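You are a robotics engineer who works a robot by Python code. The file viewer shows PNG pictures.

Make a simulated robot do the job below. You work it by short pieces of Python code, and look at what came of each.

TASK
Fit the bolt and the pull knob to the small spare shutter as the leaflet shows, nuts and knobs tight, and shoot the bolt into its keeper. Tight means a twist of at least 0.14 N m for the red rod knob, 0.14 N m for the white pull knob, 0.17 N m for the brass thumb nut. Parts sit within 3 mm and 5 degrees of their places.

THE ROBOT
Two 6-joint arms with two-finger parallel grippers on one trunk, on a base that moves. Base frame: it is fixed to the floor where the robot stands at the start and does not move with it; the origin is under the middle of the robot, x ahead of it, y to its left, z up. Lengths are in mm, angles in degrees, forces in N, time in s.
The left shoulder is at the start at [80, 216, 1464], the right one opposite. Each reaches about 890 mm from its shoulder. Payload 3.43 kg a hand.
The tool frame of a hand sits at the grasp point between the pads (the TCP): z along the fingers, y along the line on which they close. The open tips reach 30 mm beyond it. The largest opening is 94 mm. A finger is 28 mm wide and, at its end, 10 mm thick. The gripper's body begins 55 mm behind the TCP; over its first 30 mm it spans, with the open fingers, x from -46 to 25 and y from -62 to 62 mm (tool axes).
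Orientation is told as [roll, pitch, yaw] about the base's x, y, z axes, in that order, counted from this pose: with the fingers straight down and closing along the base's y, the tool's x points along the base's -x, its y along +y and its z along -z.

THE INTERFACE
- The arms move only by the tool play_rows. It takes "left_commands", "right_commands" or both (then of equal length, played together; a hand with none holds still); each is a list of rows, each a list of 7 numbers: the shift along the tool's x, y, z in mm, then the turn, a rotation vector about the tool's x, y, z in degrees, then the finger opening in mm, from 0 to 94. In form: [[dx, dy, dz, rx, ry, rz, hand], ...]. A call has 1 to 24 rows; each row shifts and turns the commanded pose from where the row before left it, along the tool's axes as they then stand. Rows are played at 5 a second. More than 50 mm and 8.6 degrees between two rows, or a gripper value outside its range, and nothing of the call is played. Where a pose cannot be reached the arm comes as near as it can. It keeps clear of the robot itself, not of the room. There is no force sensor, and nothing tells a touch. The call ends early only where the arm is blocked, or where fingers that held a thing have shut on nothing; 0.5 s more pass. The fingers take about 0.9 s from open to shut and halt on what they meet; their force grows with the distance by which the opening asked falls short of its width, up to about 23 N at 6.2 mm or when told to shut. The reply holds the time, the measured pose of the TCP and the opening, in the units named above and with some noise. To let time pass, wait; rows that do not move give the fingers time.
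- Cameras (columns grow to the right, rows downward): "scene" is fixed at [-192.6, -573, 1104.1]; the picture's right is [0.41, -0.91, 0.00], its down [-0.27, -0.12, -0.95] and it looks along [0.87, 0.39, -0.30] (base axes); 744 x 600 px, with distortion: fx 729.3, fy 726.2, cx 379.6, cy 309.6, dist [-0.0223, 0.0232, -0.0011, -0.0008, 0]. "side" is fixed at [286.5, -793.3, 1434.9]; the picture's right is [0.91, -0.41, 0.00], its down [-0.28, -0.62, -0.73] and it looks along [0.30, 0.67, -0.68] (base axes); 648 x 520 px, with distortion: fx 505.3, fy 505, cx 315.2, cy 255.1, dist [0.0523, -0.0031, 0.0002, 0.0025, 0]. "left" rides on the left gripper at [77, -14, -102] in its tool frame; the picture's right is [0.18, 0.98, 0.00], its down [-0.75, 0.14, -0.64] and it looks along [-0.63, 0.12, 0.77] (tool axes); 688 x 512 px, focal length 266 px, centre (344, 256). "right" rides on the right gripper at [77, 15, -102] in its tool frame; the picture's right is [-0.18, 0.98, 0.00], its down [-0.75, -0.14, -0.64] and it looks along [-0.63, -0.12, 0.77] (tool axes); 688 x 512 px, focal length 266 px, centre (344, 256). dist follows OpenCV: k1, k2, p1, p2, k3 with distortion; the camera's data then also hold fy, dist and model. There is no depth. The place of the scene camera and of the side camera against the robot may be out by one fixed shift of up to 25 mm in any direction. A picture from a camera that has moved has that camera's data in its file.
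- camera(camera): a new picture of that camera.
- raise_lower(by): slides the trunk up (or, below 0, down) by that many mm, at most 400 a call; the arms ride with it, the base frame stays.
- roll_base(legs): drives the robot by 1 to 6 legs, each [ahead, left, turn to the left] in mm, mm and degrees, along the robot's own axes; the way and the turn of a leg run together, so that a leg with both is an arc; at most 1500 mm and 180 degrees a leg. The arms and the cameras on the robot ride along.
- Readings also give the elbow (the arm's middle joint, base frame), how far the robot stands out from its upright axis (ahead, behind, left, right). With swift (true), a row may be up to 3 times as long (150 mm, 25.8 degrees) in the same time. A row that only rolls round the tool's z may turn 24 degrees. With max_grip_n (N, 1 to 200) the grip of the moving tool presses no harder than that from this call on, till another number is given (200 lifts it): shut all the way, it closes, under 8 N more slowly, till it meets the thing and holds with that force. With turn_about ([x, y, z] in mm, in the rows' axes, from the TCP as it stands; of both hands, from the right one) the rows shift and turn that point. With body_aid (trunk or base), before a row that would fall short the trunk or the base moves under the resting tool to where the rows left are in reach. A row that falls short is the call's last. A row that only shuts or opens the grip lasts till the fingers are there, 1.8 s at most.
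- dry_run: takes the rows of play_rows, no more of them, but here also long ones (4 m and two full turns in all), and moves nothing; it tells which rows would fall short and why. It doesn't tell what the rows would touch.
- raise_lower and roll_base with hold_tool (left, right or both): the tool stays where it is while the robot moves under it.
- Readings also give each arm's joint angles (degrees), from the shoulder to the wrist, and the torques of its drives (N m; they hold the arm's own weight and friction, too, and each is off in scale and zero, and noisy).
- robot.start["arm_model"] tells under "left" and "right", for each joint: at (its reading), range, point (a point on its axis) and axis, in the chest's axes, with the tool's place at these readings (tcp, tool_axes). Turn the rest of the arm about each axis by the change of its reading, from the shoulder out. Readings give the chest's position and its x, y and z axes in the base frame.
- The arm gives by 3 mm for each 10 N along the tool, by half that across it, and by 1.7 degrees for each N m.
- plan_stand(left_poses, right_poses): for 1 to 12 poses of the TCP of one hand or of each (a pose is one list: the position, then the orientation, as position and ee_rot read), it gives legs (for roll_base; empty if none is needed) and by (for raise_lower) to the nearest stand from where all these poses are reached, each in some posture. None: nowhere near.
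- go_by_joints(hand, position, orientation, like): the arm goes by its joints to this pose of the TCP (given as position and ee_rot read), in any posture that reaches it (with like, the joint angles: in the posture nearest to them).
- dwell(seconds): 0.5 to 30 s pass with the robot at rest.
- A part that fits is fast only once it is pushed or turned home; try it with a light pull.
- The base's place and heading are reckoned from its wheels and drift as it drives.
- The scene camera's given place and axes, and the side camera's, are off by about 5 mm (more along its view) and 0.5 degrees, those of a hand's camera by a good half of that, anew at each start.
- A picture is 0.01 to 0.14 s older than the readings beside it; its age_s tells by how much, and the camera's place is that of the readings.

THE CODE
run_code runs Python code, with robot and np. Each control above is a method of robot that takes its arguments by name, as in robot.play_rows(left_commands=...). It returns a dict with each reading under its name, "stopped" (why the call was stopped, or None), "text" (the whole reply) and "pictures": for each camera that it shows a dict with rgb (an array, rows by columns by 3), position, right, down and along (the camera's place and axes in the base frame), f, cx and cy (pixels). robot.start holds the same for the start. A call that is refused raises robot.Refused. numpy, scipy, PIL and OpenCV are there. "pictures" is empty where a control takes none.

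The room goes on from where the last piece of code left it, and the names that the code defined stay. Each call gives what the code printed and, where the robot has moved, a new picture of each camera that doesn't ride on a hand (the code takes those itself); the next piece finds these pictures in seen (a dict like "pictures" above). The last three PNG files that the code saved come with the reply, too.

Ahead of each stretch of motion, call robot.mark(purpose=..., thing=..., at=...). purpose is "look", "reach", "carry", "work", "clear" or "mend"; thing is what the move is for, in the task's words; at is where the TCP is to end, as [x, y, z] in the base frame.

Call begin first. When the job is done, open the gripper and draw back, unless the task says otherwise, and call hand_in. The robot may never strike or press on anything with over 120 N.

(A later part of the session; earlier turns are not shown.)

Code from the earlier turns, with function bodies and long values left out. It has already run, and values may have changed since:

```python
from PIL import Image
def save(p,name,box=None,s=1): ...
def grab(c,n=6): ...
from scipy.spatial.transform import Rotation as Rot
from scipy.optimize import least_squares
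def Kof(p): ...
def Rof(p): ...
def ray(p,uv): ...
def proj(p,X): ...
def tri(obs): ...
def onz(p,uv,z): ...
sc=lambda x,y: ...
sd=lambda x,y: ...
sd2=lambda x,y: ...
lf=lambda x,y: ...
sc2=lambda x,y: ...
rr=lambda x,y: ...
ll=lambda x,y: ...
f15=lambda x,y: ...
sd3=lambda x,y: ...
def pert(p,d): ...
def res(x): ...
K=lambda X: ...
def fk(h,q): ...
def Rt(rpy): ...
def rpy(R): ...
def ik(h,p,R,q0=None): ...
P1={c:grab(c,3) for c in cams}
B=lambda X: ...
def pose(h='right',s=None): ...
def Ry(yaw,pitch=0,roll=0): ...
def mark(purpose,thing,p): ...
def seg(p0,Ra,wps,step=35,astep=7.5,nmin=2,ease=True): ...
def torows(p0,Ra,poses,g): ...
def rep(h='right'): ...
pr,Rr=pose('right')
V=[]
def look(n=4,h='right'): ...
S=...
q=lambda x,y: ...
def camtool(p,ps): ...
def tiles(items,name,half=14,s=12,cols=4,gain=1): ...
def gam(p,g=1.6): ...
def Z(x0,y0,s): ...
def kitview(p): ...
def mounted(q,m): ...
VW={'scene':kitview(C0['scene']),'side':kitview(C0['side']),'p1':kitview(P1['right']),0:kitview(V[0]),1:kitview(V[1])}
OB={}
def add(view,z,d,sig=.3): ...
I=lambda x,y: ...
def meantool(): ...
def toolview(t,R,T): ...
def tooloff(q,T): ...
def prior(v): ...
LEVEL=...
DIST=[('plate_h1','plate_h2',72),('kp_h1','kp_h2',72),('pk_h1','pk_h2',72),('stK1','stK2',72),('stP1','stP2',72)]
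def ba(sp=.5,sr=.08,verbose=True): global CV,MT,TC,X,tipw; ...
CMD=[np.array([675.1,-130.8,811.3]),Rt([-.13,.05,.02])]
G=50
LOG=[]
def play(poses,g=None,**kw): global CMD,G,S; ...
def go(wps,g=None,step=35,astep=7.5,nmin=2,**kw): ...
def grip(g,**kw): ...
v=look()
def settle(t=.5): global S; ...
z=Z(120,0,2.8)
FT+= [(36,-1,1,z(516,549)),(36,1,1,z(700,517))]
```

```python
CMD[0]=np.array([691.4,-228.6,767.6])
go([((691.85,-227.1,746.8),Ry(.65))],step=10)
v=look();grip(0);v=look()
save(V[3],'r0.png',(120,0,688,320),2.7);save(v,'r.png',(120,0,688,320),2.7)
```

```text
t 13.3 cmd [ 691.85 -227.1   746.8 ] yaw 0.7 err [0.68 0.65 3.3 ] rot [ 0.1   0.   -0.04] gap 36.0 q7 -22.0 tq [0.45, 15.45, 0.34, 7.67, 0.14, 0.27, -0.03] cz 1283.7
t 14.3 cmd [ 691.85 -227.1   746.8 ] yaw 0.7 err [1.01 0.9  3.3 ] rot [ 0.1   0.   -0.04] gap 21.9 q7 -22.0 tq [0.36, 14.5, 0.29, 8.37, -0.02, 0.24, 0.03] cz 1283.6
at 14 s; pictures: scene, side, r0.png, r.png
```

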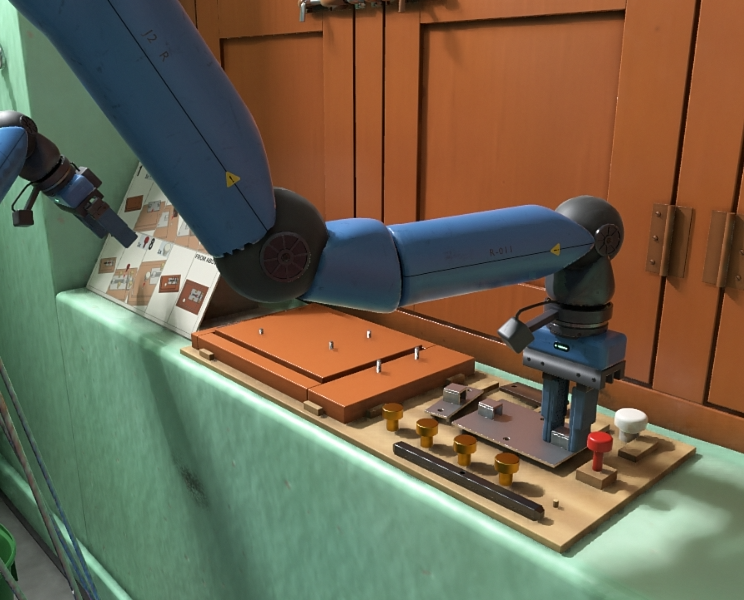

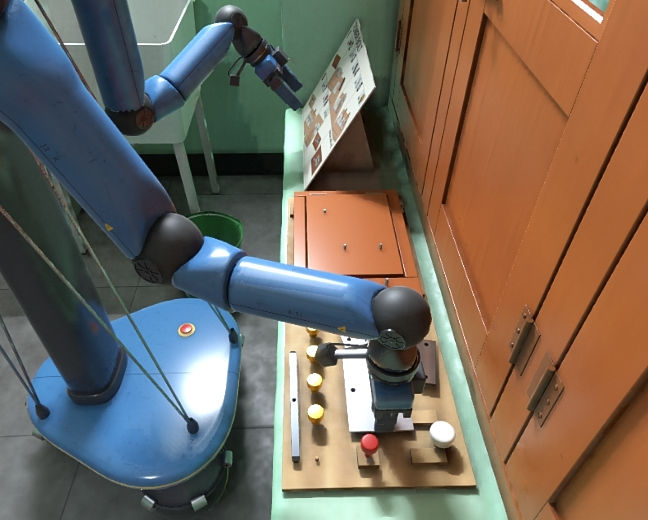

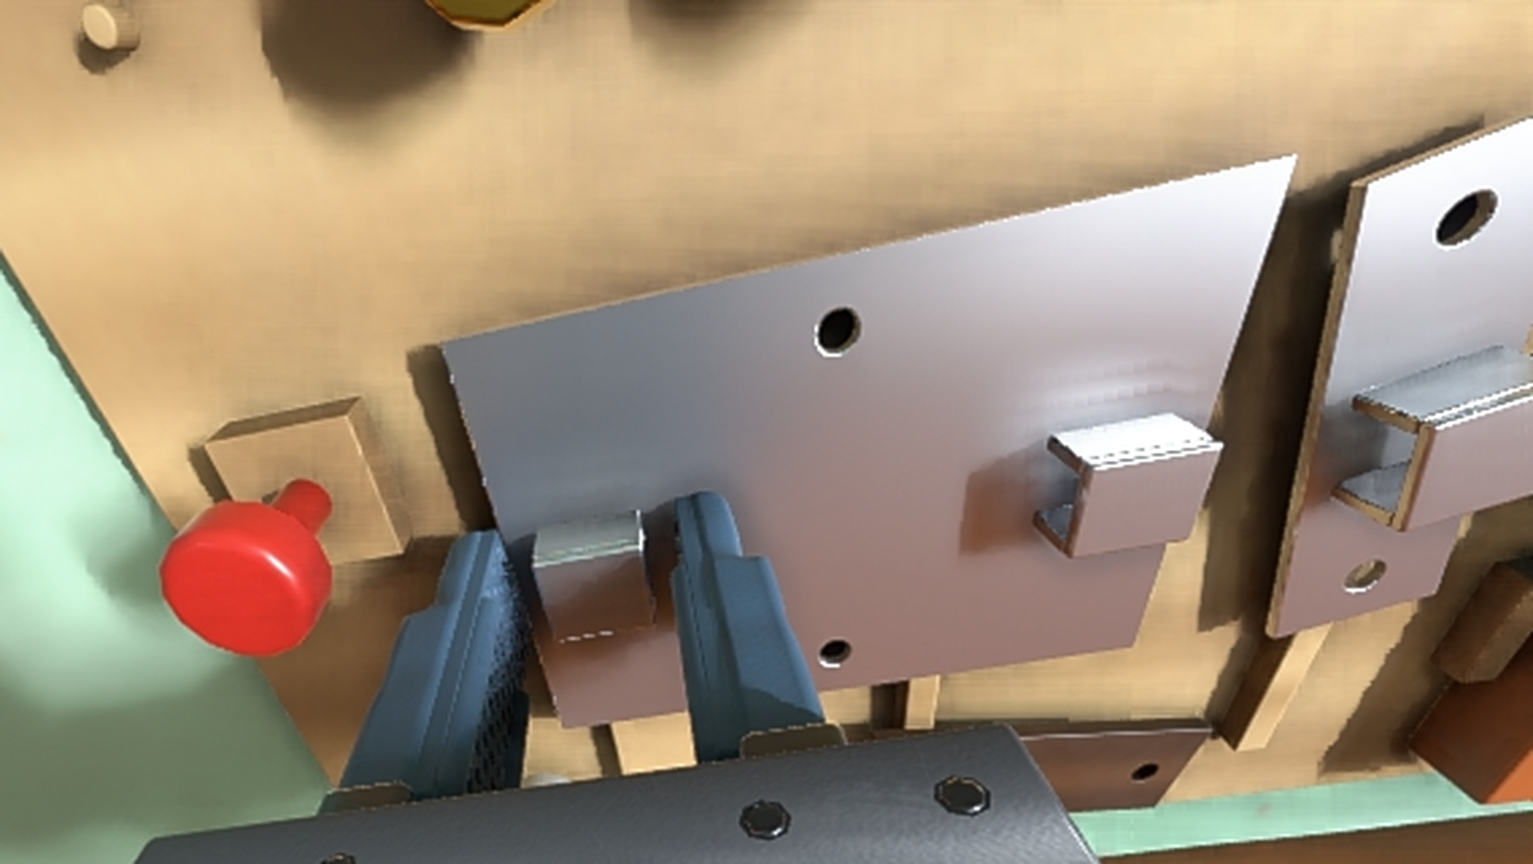

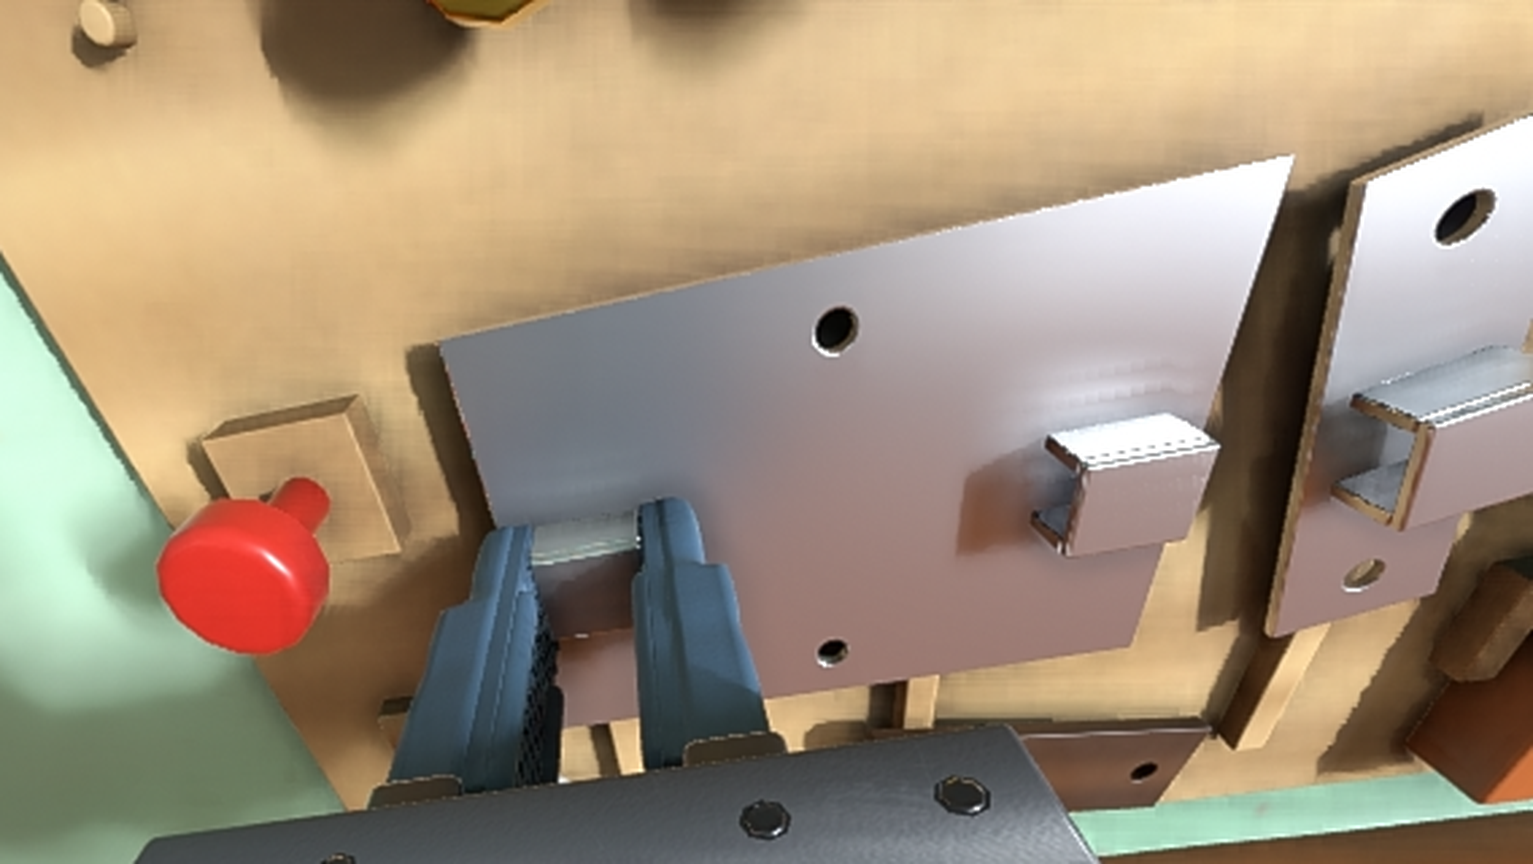

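```python
z=Z(120,0,2.7);VW[3]=prior(V[3])
add(3,z,dict(plFR=(442,346),plFL=(1298,156),plBL=(1134,647),plBR=(562,728),plate_h1=(837,332),plate_h2=(834,653),kp_h1=(1466,217),kp_h2=(1365,576),pk_h1=(1145,772),kpFR=(1365,186),
 gL_FR=(1090,471),gL_FL=(1223,445),gL_BL=(1188,540),gL_BR=(1073,558),gR_FR=(533,570),gR_FL=(644,551),gR_BL=(657,624),gR_BR=(556,642),gK_FR=(1435,430),gK_BR=(1408,529)),.35)
FT+=[(21.9,-1,1,z(531,525)),(21.9,1,1,z(639,505))]
ba(verbose=False)
for v in V: print(v['id'],v['pose'][0],tooloff(kitview(v),meantool())[0])
```

```text
cost 131.81583140648615 270 mount [ 1.82  2.45 -0.92  0.45 -0.2   0.23] tipw 12.774020780925346 cam in tool [  75.33   16.59 -104.85]
scene [ 5.61  4.83  0.97  0.09 -0.04  0.1 ] 0.31
side [ 7.05  6.82  2.39 -0.09  0.12  0.3 ] 0.28
p1 [ 0.26 -0.01  0.16 -0.01 -0.09 -0.  ] 0.3
0 [-0.32 -0.83  0.81  0.03  0.01  0.01] 0.37 [ 675.4  -130.94  992.22] [-0.05  0.12  0.04]
1 [ 0.38  0.76 -0.24  0.1   0.05  0.  ] 0.34 [ 675.72 -131.16  812.16] [-0.06  0.08  0.02]
2 [-0.15  0.59 -0.26 -0.05  0.06 -0.  ] 0.34 [ 691.7  -228.51  767.78] [0.02 0.12 0.62]
3 [-0.19 -0.61 -0.27 -0.07 -0.   -0.03] 0.36 [ 691.97 -226.88  749.63] [-0.02 -0.05  0.58]
tips [-0.03 -0.2  -0.74  0.36  0.54  1.87 -0.07  0.08  0.98 -0.1  -0.54 -1.18  0.48  0.24 -0.59  0.03  0.45 -0.36 -0.22 -0.03]
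0 [ 675.58 -130.41  991.5 ] [ 675.89 -129.98  991.38]
1 [ 674.56 -131.6   812.1 ] [ 676.29 -132.6   812.87]
2 [ 692.5  -228.96  769.  ] [ 691.41 -229.06  767.19]
3 [ 692.53 -226.45  750.1 ] [ 691.8  -225.74  749.66]
4 [ 692.86 -226.2   750.1 ] [ 692.19 -225.48  749.66]
at 14 s; pictures: none, as the robot has not moved
```

```python
from PIL import ImageDraw
def overlay(rgb,cam,lines,name,box,s,g=1,pts=()):
    a=rgb if g==1 else (255*(rgb/255.)**(1/g)).astype(np.uint8)
    im=Image.fromarray(a).crop(box);im=im.resize((int(im.width*s),int(im.height*s)),Image.BICUBIC);d=ImageDraw.Draw(im)
    for L,col in lines:
        uv=(proj(cam,np.array(L,float))+.5-np.array(box[:2]))*s;d.line([tuple(u) for u in uv],fill=col)
    for Pt,col in pts:
        u=((proj(cam,np.array(Pt,float))+.5-np.array(box[:2]))*s)[0];d.line([u[0]-5,u[1],u[0]+5,u[1]],fill=col);d.line([u[0],u[1]-5,u[0],u[1]+5],fill=col)
    if name: im.save(name)
    return im
t,R=tooloff(CV[3],TC)
Sc=grab('scene',6);Sd=grab('side',6)
L=[([t+R@np.array([x,y,30]) for x,y in[(13,sg*11),(13,sg*21),(-13,sg*21)]],'yellow') for sg in(1,-1)]
overlay(Sc['rgb'],CV['scene'],L,'a.png',(525,405,615,475),14,1.5)
overlay(Sd['rgb'],CV['side'],L,'b.png',(355,390,415,445),14,1.5)
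```

```text
at 14 s; pictures: a.png, b.png
```

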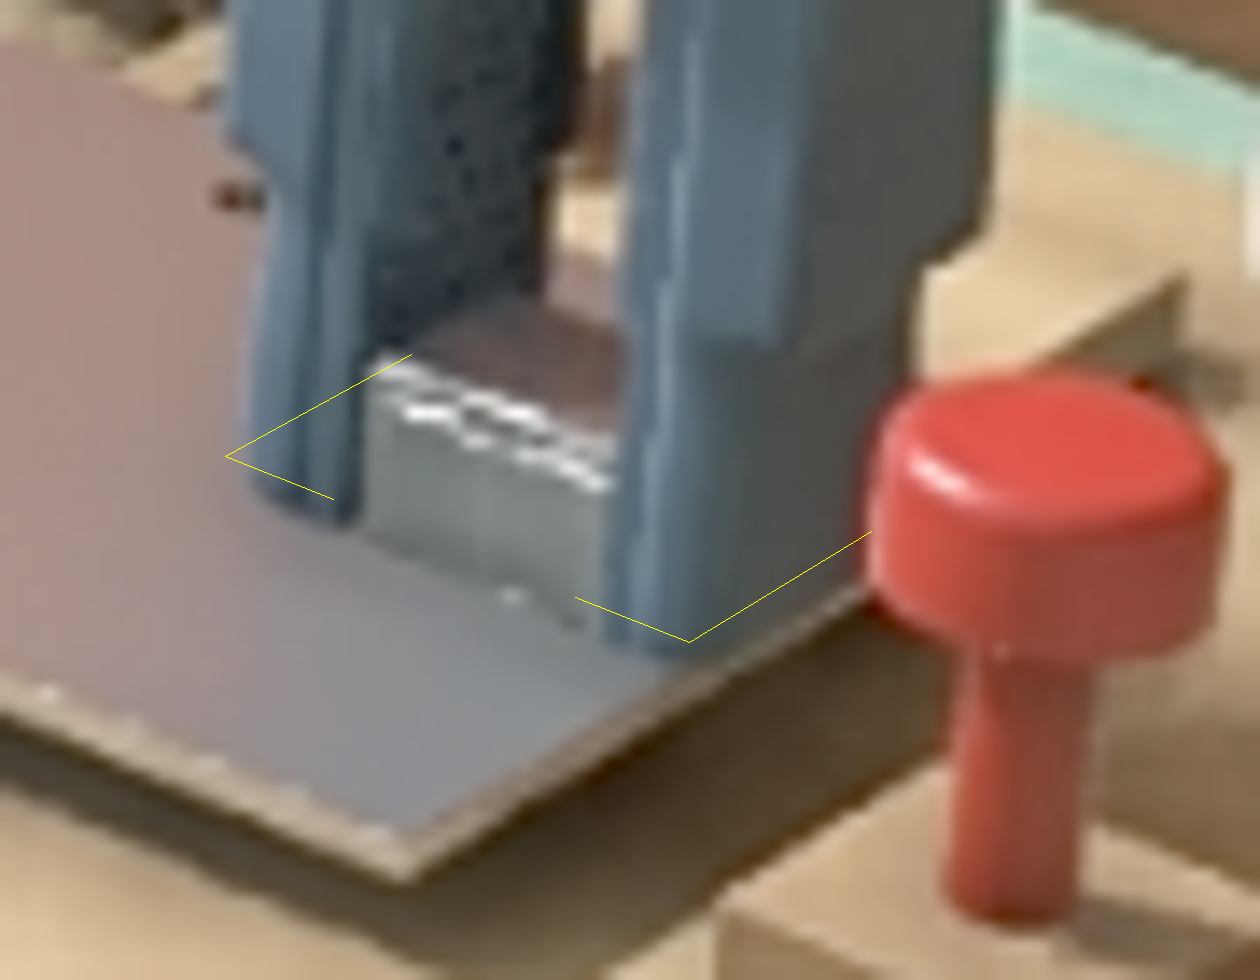

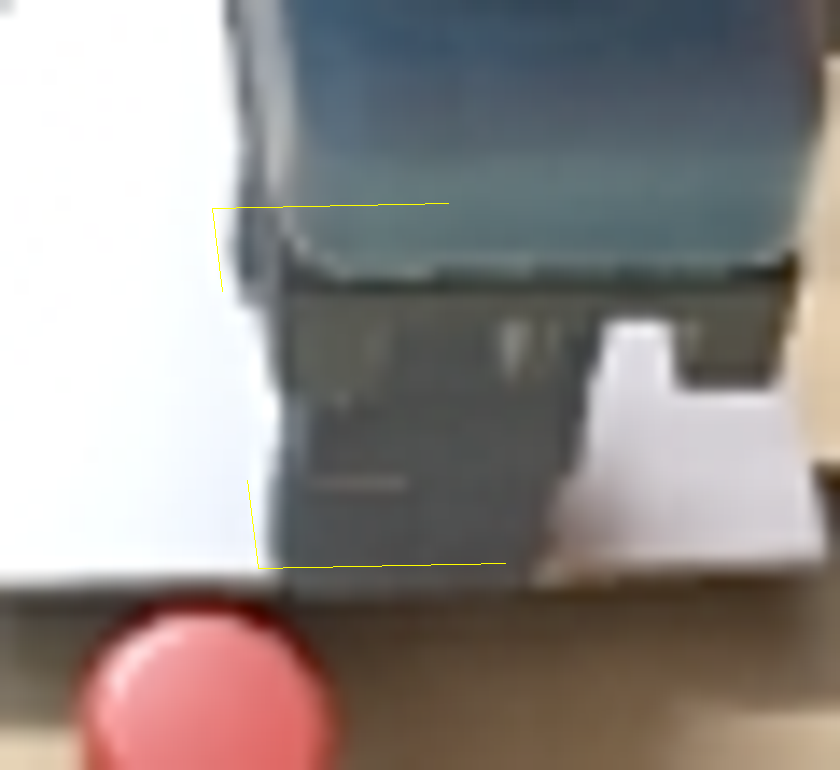

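```python
TOUCH=[(3,'plate_h1')]
INTR=np.zeros(4)
def intr(q,e):
    q=dict(q);q['f']=266.4*(1+e[0]/100);q['dist']=np.array([e[1]/100,0,0,0,0]);q['cx']=343.5+e[2];q['cy']=255.5+e[3];return q
def ba(sp=.5,sr=.08,verbose=True,si=(2,2,2,2)):
    global X,MT,CV,TC,tipw,INTR,GS
    nm=[k for k in OB if len(OB[k])>1];vs=list(VW);T0=meantool()
    for v in vs:
        if isinstance(v,int): VW[v]=prior(V[v])
    X0=np.array([X[k] if k in X else tri([(CV.get(v,mounted(VW[v],MT)),o[0]) for v,o in OB[k].items()])[0] for k in nm])
    ix={v:[j for j,k in enumerate(nm) if v in OB[k]] for v in vs}
    uv={v:np.array([OB[nm[j]][v][0] for j in ix[v]]) for v in vs};sg={v:np.array([[OB[nm[j]][v][1]] for j in ix[v]]) for v in vs}
    n0=13+6*len(vs)
    def views(x):
        d=x[13:n0].reshape(-1,6)
        return {v:(pert(VW[v],d[i]) if v in('scene','side') else intr(pert(mounted(VW[v],x[:6]),d[i]),x[9:13])) for i,v in enumerate(vs)}
    tp=lambda x:[[xs*x[6],ys*(g*(1+x[7]/100)+x[8])/2,29.7] for g,ys,xs,_ in FT]
    def f(x):
        d=x[13:n0].reshape(-1,6);Xx=x[n0:].reshape(-1,3);r=[x[:6]/np.array([2,2,3,.3,.3,.3]),x[7:13]/np.array([5,1,*si])];cv=views(x)
        for i,v in enumerate(vs):
            r.append(d[i]/(np.array([8,8,8,.5,.5,.5]) if v in('scene','side') else np.array([sp]*3+[sr]*3)))
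            if ix[v]: r.append(((proj(cv[v],Xx[ix[v]])-uv[v])/sg[v]).ravel())
        t=intr(mounted(T0,x[:6]),x[9:13])
        r.append(((proj(t,tp(x))-np.array([a[3] for a in FT]))/.6).ravel())
        for L in LEVEL:
            z=Xx[[nm.index(k) for k in L if k in nm],2];r.append((z-z.mean())/.2)
        r.append([(np.linalg.norm(Xx[nm.index(a)]-Xx[nm.index(b)])-dd)/.2 for a,b,dd in DIST])
        r.append([(tooloff(cv[v],t)[0][2]-30-Xx[nm.index(k),2])/.2 for v,k in TOUCH])
        r.append((cv[0]['position']-cv[1]['position']-[0,0,180])/.25);r.append(np.degrees(Rot.from_matrix(Rof(cv[0])@Rof(cv[1]).T).as_rotvec())/.04)
        return np.concatenate(r)
    s=least_squares(f,np.r_[MT,12.7,np.zeros(6+6*len(vs)),X0.ravel()],loss='soft_l1',x_scale='jac',f_scale=1.5)
    X=dict(zip(nm,s.x[n0:].reshape(-1,3)));MT=s.x[:6];CV=views(s.x);INTR=s.x[9:13];TC=intr(mounted(T0,MT),INTR);tipw=s.x[6]
    print('cost',s.cost,len(s.fun)-len(s.x),'mount',MT,'tip',s.x[6:9],'intr',INTR,'cam in tool',TC['position'])
    for i,v in enumerate(vs): print(v,s.x[13+6*i:19+6*i],np.sqrt(np.mean((proj(CV[v],np.array([X[nm[j]] for j in ix[v]]))-uv[v])**2)).round(2) if ix[v] else '',*( (tooloff(CV[v],TC)[0],rpy(tooloff(CV[v],TC)[1])) if isinstance(v,int) else ()))
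    print('tips',(proj(TC,tp(s.x))-np.array([a[3] for a in FT])).ravel())
    if verbose: print('; '.join(f'{k} {X[k]}' for k in nm))
ba(verbose=False);ba(si=(.01,.01,.3,.3))
```

```text
cost 126.42164928272541 271 mount [ 1.86  3.18 -4.69  0.72 -0.14  0.24] tip [13.1   1.57  0.89] intr [-0.62  0.26  0.69 -1.31] cam in tool [  77.15   16.98 -108.2 ]
scene [ 2.17  4.59  5.27  0.09 -0.08  0.11] 0.31
side [ 4.07  6.5   7.63 -0.08  0.06  0.3 ] 0.28
p1 [ 0.19 -0.1  -0.   -0.03 -0.04 -0.01] 0.32
0 [-0.11 -0.73  0.53  0.03 -0.02 -0.  ] 0.35 [ 675.67 -130.87  991.99] [-0.05  0.08  0.02]
1 [ 0.37  0.93 -0.35  0.1   0.03 -0.  ] 0.3 [ 675.74 -130.98  812.07] [-0.05  0.06  0.02]
2 [-0.19  0.62 -0.1  -0.05  0.07  0.01] 0.33 [ 691.64 -228.47  767.91] [0.03 0.13 0.63]
3 [-0.26 -0.61 -0.06 -0.05  0.01 -0.01] 0.35 [ 691.87 -226.81  749.82] [-0.   -0.03  0.6 ]
tips [-0.19 -0.19 -0.61  0.35  0.35  1.69  0.26 -0.02  0.5  -0.02 -0.28 -1.43  0.14  0.29 -0.28 -0.02 -0.06 -0.27  0.26 -0.11]
cost 130.98757220718556 271 mount [ 1.74  3.31 -5.21  0.54 -0.24  0.23] tip [13.08  1.26  0.88] intr [-0.    0.    0.04 -0.13] cam in tool [  77.4    16.91 -108.69]
scene [ 3.45  5.69  4.84  0.08 -0.05  0.08] 0.31
side [ 4.61  7.58  6.74 -0.11  0.1   0.28] 0.29
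p1 [ 0.19 -0.08  0.14 -0.02 -0.07 -0.01] 0.3
0 [-0.3  -0.9   0.68  0.02  0.01  0.01] 0.37 [ 675.41 -131.03  992.09] [-0.06  0.12  0.03]
1 [ 0.4   0.77 -0.29  0.09  0.04  0.  ] 0.33 [ 675.74 -131.15  812.11] [-0.06  0.08  0.02]
2 [-0.14  0.68 -0.21 -0.04  0.05  0.  ] 0.33 [ 691.72 -228.41  767.82] [0.03 0.12 0.62]
3 [-0.16 -0.53 -0.22 -0.06 -0.01 -0.03] 0.36 [ 692.01 -226.76  749.68] [-0.01 -0.05  0.58]
tips [-0.19 -0.18 -0.61  0.34  0.32  1.75  0.3   0.    0.52 -0.02 -0.3  -1.37  0.15  0.29 -0.28 -0.03 -0.06 -0.27  0.25 -0.12]
boardFR [ 544.01 -321.54  707.49]; boardBR [ 812.14 -320.72  707.45]; plate_h1 [ 653.01 -176.09  719.65]; plate_h2 [ 724.94 -175.21  719.65]; pk_h1 [786.88 -86.46 715.11]; pk_h2 [ 770.88 -156.18  723.13]; kp_h1 [654.05 -76.18 719.48]; kp_h2 [724.4  -60.41 719.47]; rod_h [ 559.34 -192.65  720.52]; red [ 665.18 -281.43  758.13]; white [ 772.99 -259.05  739.98]; n1 [591.62 -57.25 736.78]; n2 [ 591.68 -112.    736.72]; n3 [ 591.75 -167.07  736.78]; n4 [ 592.22 -222.06  736.83]; stK1 [659.57  38.89 749.72]; stK2 [731.31  39.07 749.52]; plFR [ 642.61 -245.73  719.63]; plFL [ 640.53 -106.33  719.43]; shBR [795.56  -9.8  732.09]; stP1 [659.29 136.75 749.62]; stP2 [731.17 136.61 749.56]; stW [623.91 258.39 746.16]; shFR [557.02 -11.38 732.12]; shFL [556.08 345.09 732.1 ]; shBL [794.06 348.04 732.1 ]; leafFR [585.17  62.73 738.71]; leafBR [766.69  63.28 738.64]; boardFL [540.57 354.3  707.42]; plBL [ 735.52 -105.41  719.7 ]; plBR [ 737.21 -244.93  719.64]; kpFR [646.46 -94.22 719.3 ]; kpFL [639.4  -63.14 719.4 ]; kpBL [732.42 -42.61 719.39]; gL_FR [ 679.67 -135.53  735.02]; gL_FL [ 679.07 -113.88  735.04]; gL_BL [ 697.61 -113.71  734.99]; gL_BR [ 697.64 -134.64  735.15]; gR_FR [ 681.18 -237.19  735.11]; gR_FL [ 680.91 -215.39  735.02]; gR_BL [ 698.9  -215.44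  735.03]; gR_BR [ 699.2  -236.87  735.14]; gK_FR [682.13 -80.42 735.39]; gK_FL [677.94 -59.46 735.11]; gK_BL [698.01 -54.95 735.13]; gK_BR [702.   -75.2  735.65]; pk_a [ 753.48 -164.35  723.31]; pk_b [ 783.37 -171.    724.96]
at 14 s; pictures: none, as the robot has not moved
```

```python
X1=dict(X)
mark('carry','bolt plate',(695,86,790))
go([((692,-226,785),Ry(.65)),((692,-205,805),Ry(.5))],step=18)
v=look();save(v,'r.png',(120,0,688,320),2.7)
```

```text
t 15.7 cmd [ 692. -205.  805.] yaw 0.5 err [-0.42  0.93  0.8 ] rot [-0.3   0.1   0.21] gap 21.9 q7 -19.4 tq [0.62, 18.52, 0.35, 10.74, 0.25, 0.0, -0.02] cz 1284.2
at 16 s; pictures: scene, side, r.png
```

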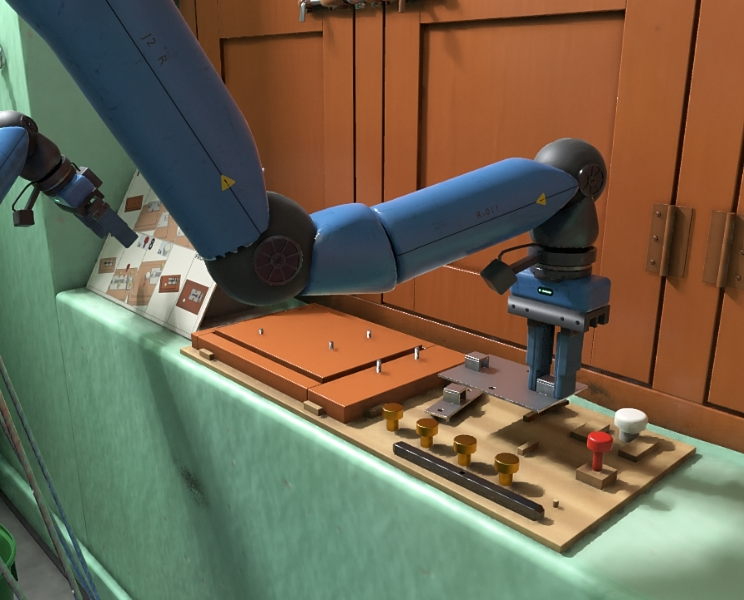

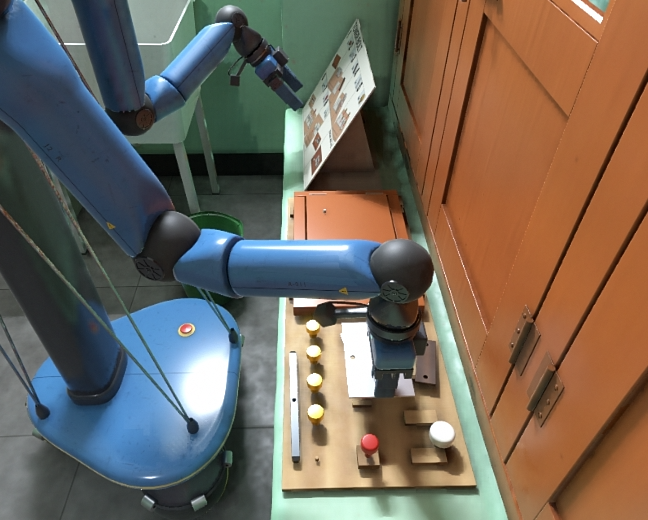

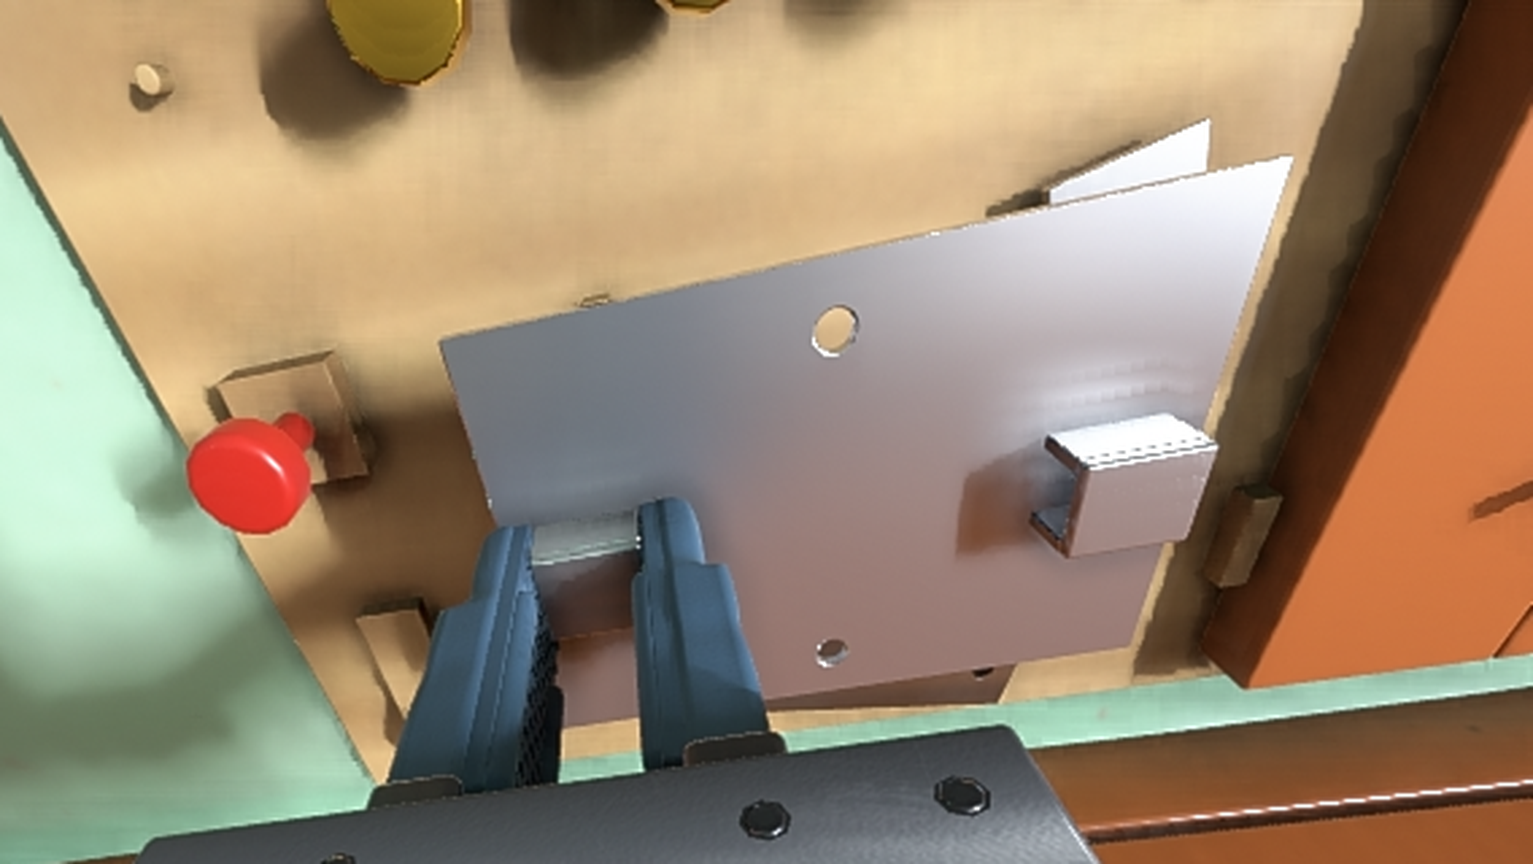

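```python
go([((711,83,803),Ry(0.05,0,.2))],step=36)
settle()
v=look();save(v,'r.png',(0,0,688,320),2.3)
```

```text
t 18.2 cmd [711.  83. 803.] yaw 0.1 err [0.38 1.47 1.2 ] rot [-0.    0.1  -0.04] gap 21.9 q7 15.0 tq [0.7, 18.3, 0.28, 11.69, 0.3, -0.01, -0.04] cz 1284.2
t 18.7 err [0.31 1.11 1.2 ] rot [-0.    0.1  -0.04] gap 21.9 q [-14.7, 24.0, 0.0, 80.2, 0.2, -104.0, 15.0] tq [0.27, 18.47, 0.28, 11.25, 0.18, 0.01, -0.02]
at 19 s; pictures: scene, side, r.png
```

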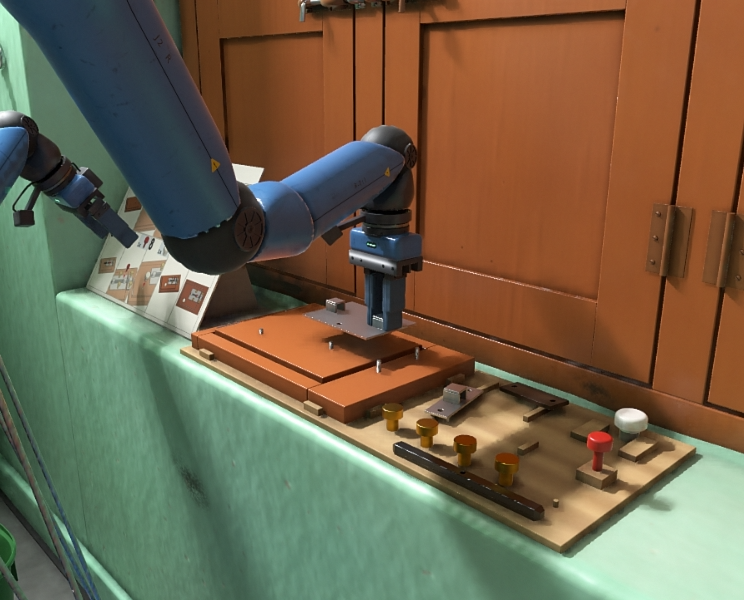

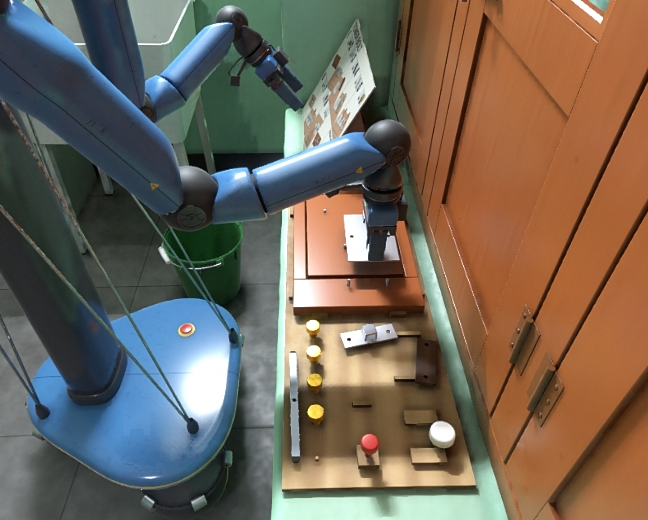

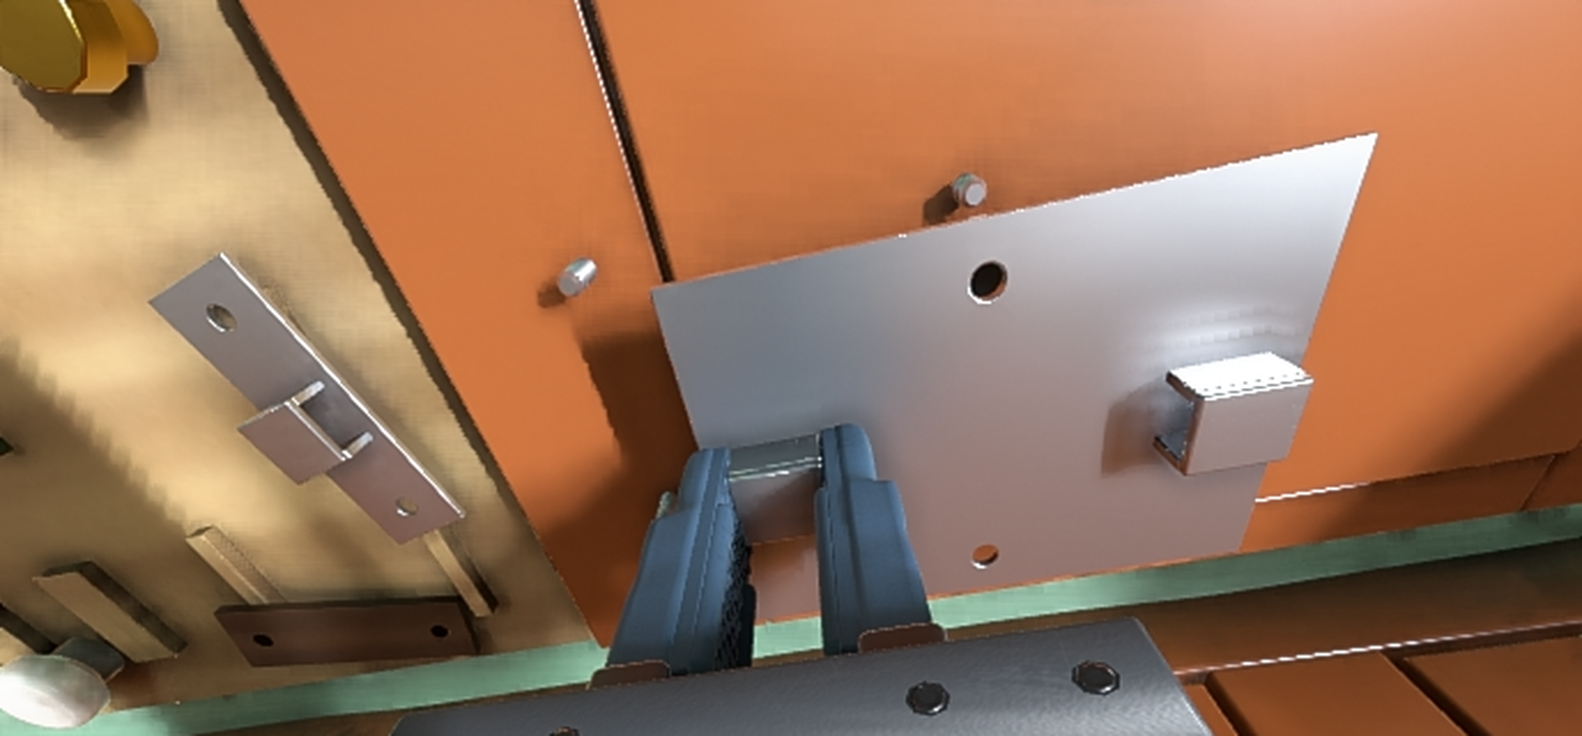

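```python
z=Z(0,0,2.3);VW[6]=prior(V[6])
add(6,z,dict(stP1=(973,194),stK1=(567,286),kp_h1=(220,318),kp_h2=(406,507),pk_h1=(440,631),pk_h2=(263,640),kpFR=(149,301),kpFL=(221,254),kpBL=(461,516),kpBR=(400,545),gK_FR=(238,428),gK_FL=(284,401),gK_BL=(342,460),gK_BR=(300,484),shBR=(604,647),pk_a=(215,615),pk_b=(254,667)),.4)
add(2,Z(120,0,2.8),dict(kpBR=(1281,622)),.4);add(3,Z(120,0,2.7),dict(kpBR=(1277,639)),.4);add(0,Z(140,0,3.2),dict(kpBR=(809,502),leafBR=(1141,520)),.4)
it=[(V[vv],OB[k][vv][0],f'{k} {vv}') for k,vv in[('stP1',6),('stK1',6),('stK1',1),('stK2',1),('stP1',0),('stP2',0),('stK1',0),('stK2',0)]]+[(V[6],z(987,282),'h1'),(V[6],z(985,556),'h2'),(V[6],OB['kp_h1'][6][0],'k1'),(V[6],OB['kp_h2'][6][0],'k2')]
tiles(it,'t.png',half=12,s=15)
```

```text
at 19 s; pictures: t.png
```

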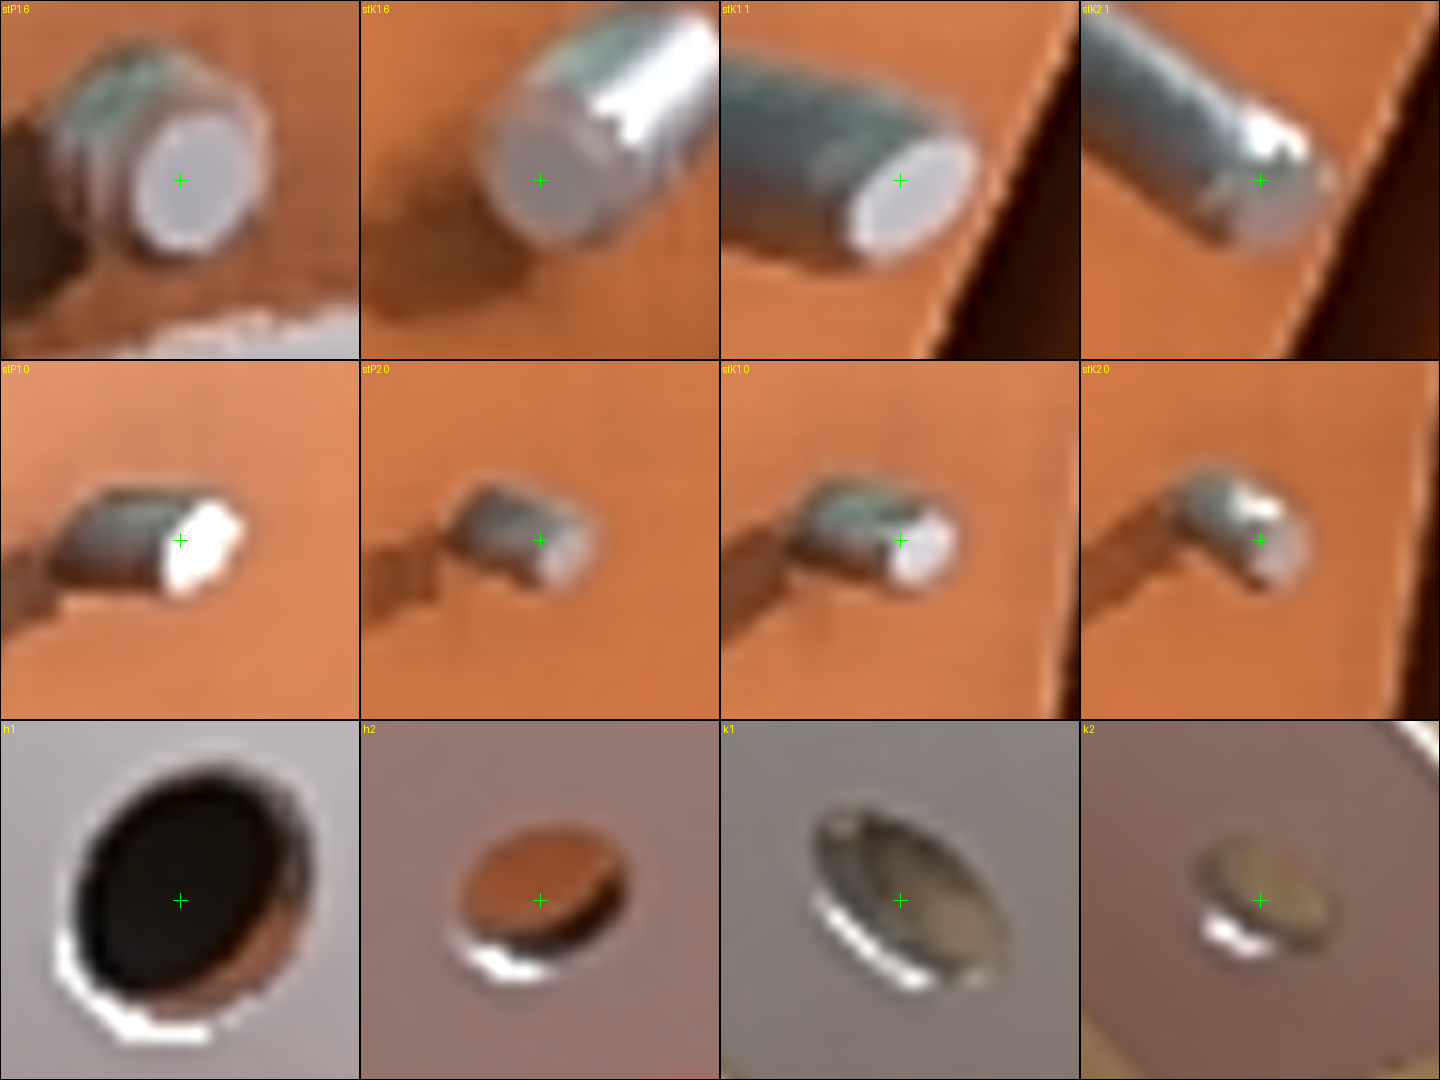

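```python
for (k,vv),d in zip([('stP1',6),('stK1',6),('stK1',1),('stK2',1),('stP1',0),('stP2',0),('stK1',0),('stK2',0)],[(10,1),(8,2),(11,19),(10,28),(20,6),(20,16),(20,8),(16,16)]):
    OB[k][vv]=(OB[k][vv][0]+np.array(d)/15,.25)
LEVEL[1].append('kpBR')
ba(si=(1,1,1,1))
h1=onz(TC,np.array(z(987,282))+[.4,-.07],30.25);h2=onz(TC,np.array(z(985,556))+[.2,-.13],30.25)
print(h1,h2,np.linalg.norm(h1-h2))
t,R=tooloff(CV[6],TC);print(t-CMD[0],t+R@h1,t+R@h2)
```

```text
cost 147.6242736091581 311 mount [ 1.73  3.33 -5.15  0.53 -0.3   0.19] tip [13.11  1.46  0.88] intr [-0.37  0.14 -0.04 -0.27] cam in tool [  77.3    17.03 -108.43]
scene [ 4.16  4.69  4.96  0.12 -0.02  0.14] 0.33
side [3.09 6.17 5.27 0.02 0.01 0.22] 0.25
p1 [ 0.25 -0.1   0.08 -0.02 -0.07 -0.01] 0.28
0 [-0.17 -0.99  0.31  0.03 -0.01  0.01] 0.39 [ 675.53 -131.2   991.85] [-0.05  0.1   0.02]
1 [ 0.39  0.56 -0.54  0.1   0.03  0.02] 0.3 [ 675.72 -131.41  811.97] [-0.06  0.08  0.04]
2 [-0.21  0.63  0.06 -0.07  0.07  0.  ] 0.37 [ 691.56 -228.59  768.17] [0.01 0.14 0.62]
3 [-0.29 -0.67  0.05 -0.06 -0.01 -0.01] 0.34 [ 691.84 -226.96  750.06] [-0.01 -0.04  0.59]
6 [ 0.03  0.23 -0.08  0.01  0.01 -0.02] 0.4 [711.46  84.26 803.73] [0.25 0.07 0.01]
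tips [-0.2  -0.2  -0.61  0.36  0.32  1.73  0.3  -0.04  0.56  0.01 -0.27 -1.42  0.13  0.28 -0.29 -0.01 -0.07 -0.28  0.24 -0.1 ]
boardFR [ 544.05 -321.91  707.63]; boardBR [ 811.88 -320.88  707.58]; plate_h1 [ 652.79 -176.29  720.03]; plate_h2 [ 724.75 -175.35  720.02]; pk_h1 [786.83 -86.45 715.35]; pk_h2 [ 771.05 -156.3   723.09]; kp_h1 [653.97 -76.4  719.59]; kp_h2 [724.28 -60.49 719.57]; rod_h [ 559.36 -192.92  720.69]; red [ 665.   -281.78  758.4 ]; white [ 772.76 -259.28  740.15]; n1 [591.66 -57.53 736.97]; n2 [ 591.68 -112.27  736.91]; n3 [ 591.71 -167.35  736.97]; n4 [ 592.19 -222.33  737.01]; stK1 [660.82  40.14 749.12]; stK2 [732.68  40.21 748.97]; plFR [ 642.4  -245.99  719.99]; plFL [ 640.36 -106.65  719.76]; shBR [795.82  -9.4  731.72]; stP1 [660.41 138.25 749.04]; stP2 [732.4  138.35 749.04]; stW [624.42 259.6  745.97]; shFR [557.42 -10.92 731.8 ]; shFL [556.64 346.86 731.76]; shBL [795.06 350.   731.75]; leafFR [585.48  63.17 738.59]; leafBR [766.86  64.02 738.51]; boardFL [540.83 355.41 707.53]; plBL [ 735.23 -105.57  720.1 ]; plBR [ 737.08 -245.2   720.04]; kpFR [646.37 -94.25 719.2 ]; kpFL [639.33 -63.36 719.39]; kpBL [732.05 -42.83 719.47]; gL_FR [ 679.3  -135.82  735.66]; gL_FL [ 678.72 -114.24  735.64]; gL_BL [ 697.22 -114.04  735.6 ]; gL_BR [ 697.23 -134.91  735.8 ]; gR_FR [ 680.85 -237.32  735.78]; gR_FL [ 680.57 -215.53  735.7 ]; gR_BL [ 698.53 -215.57  735.71]; gR_BR [ 698.86 -237.    735.81]; gK_FR [681.69 -80.95 735.99]; gK_FL [676.93 -60.19 736.08]; gK_BL [697.16 -55.67 736.08]; gK_BR [701.8  -75.46 735.99]; pk_a [ 753.78 -164.48  723.26]; pk_b [ 784.61 -171.64  723.63]; kpBR [739.46 -72.43 719.58]
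[38.73 50.89 30.25] [-33.21  50.96  30.25] 71.9349619515638
[0.46 1.26 0.73] [672.68 135.27 773.76] [744.62 135.37 773.67]
at 19 s; pictures: none, as the robot has not moved
```

```python
def circ(c,r,R=np.eye(3),n=32):
    a=np.linspace(0,2*np.pi,n+1);return np.array(c)+np.c_[r*np.cos(a),r*np.sin(a),0*a]@R.T
def guess(v): return intr(mounted(prior(v),MT),INTR)
def locate(v,obs,sp=.6,sr=.08,sig=.25,quiet=False):
    q0=guess(v);Pt=np.array([X[k] if isinstance(k,str) else k for k,_ in obs]);uv=np.array([u for _,u in obs])
    s=least_squares(lambda d:np.r_[d/np.array([sp]*3+[sr]*3),((proj(pert(q0,d),Pt)-uv)/sig).ravel()],np.zeros(6),loss='soft_l1',f_scale=2)
    q=pert(q0,s.x);t,R=tooloff(q,TC);v['cam']=q
    if not quiet: print('tool',t,rpy(R),'minus cmd',t-CMD[0],'d',s.x,'res',(proj(q,Pt)-uv).ravel())
    return t,R
go([(CMD[0]+[-12.25,3,-20.2],CMD[1])],step=9)
v=look();save(v,'r.png',(0,0,688,320),2.3);q=guess(v)
ks=['stP1','stP2','stK1','kp_h1','kp_h2','pk_h1','pk_h2','kpFL'];U={k:proj(q,X[k])[0] for k in ks}
tiles([(v,U[k],k) for k in ks],'t.png',half=12,s=15,gain=1.4)
```

```text
t 19.7 cmd [698.75  86.   782.8 ] yaw 0.1 err [0.15 1.57 0.9 ] rot [-0.    0.1  -0.04] gap 21.9 q7 15.8 tq [0.19, 17.96, 0.29, 11.24, 0.21, 0.09, -0.01] cz 1284.2
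at 20 s; pictures: scene, side, r.png, t.png
```

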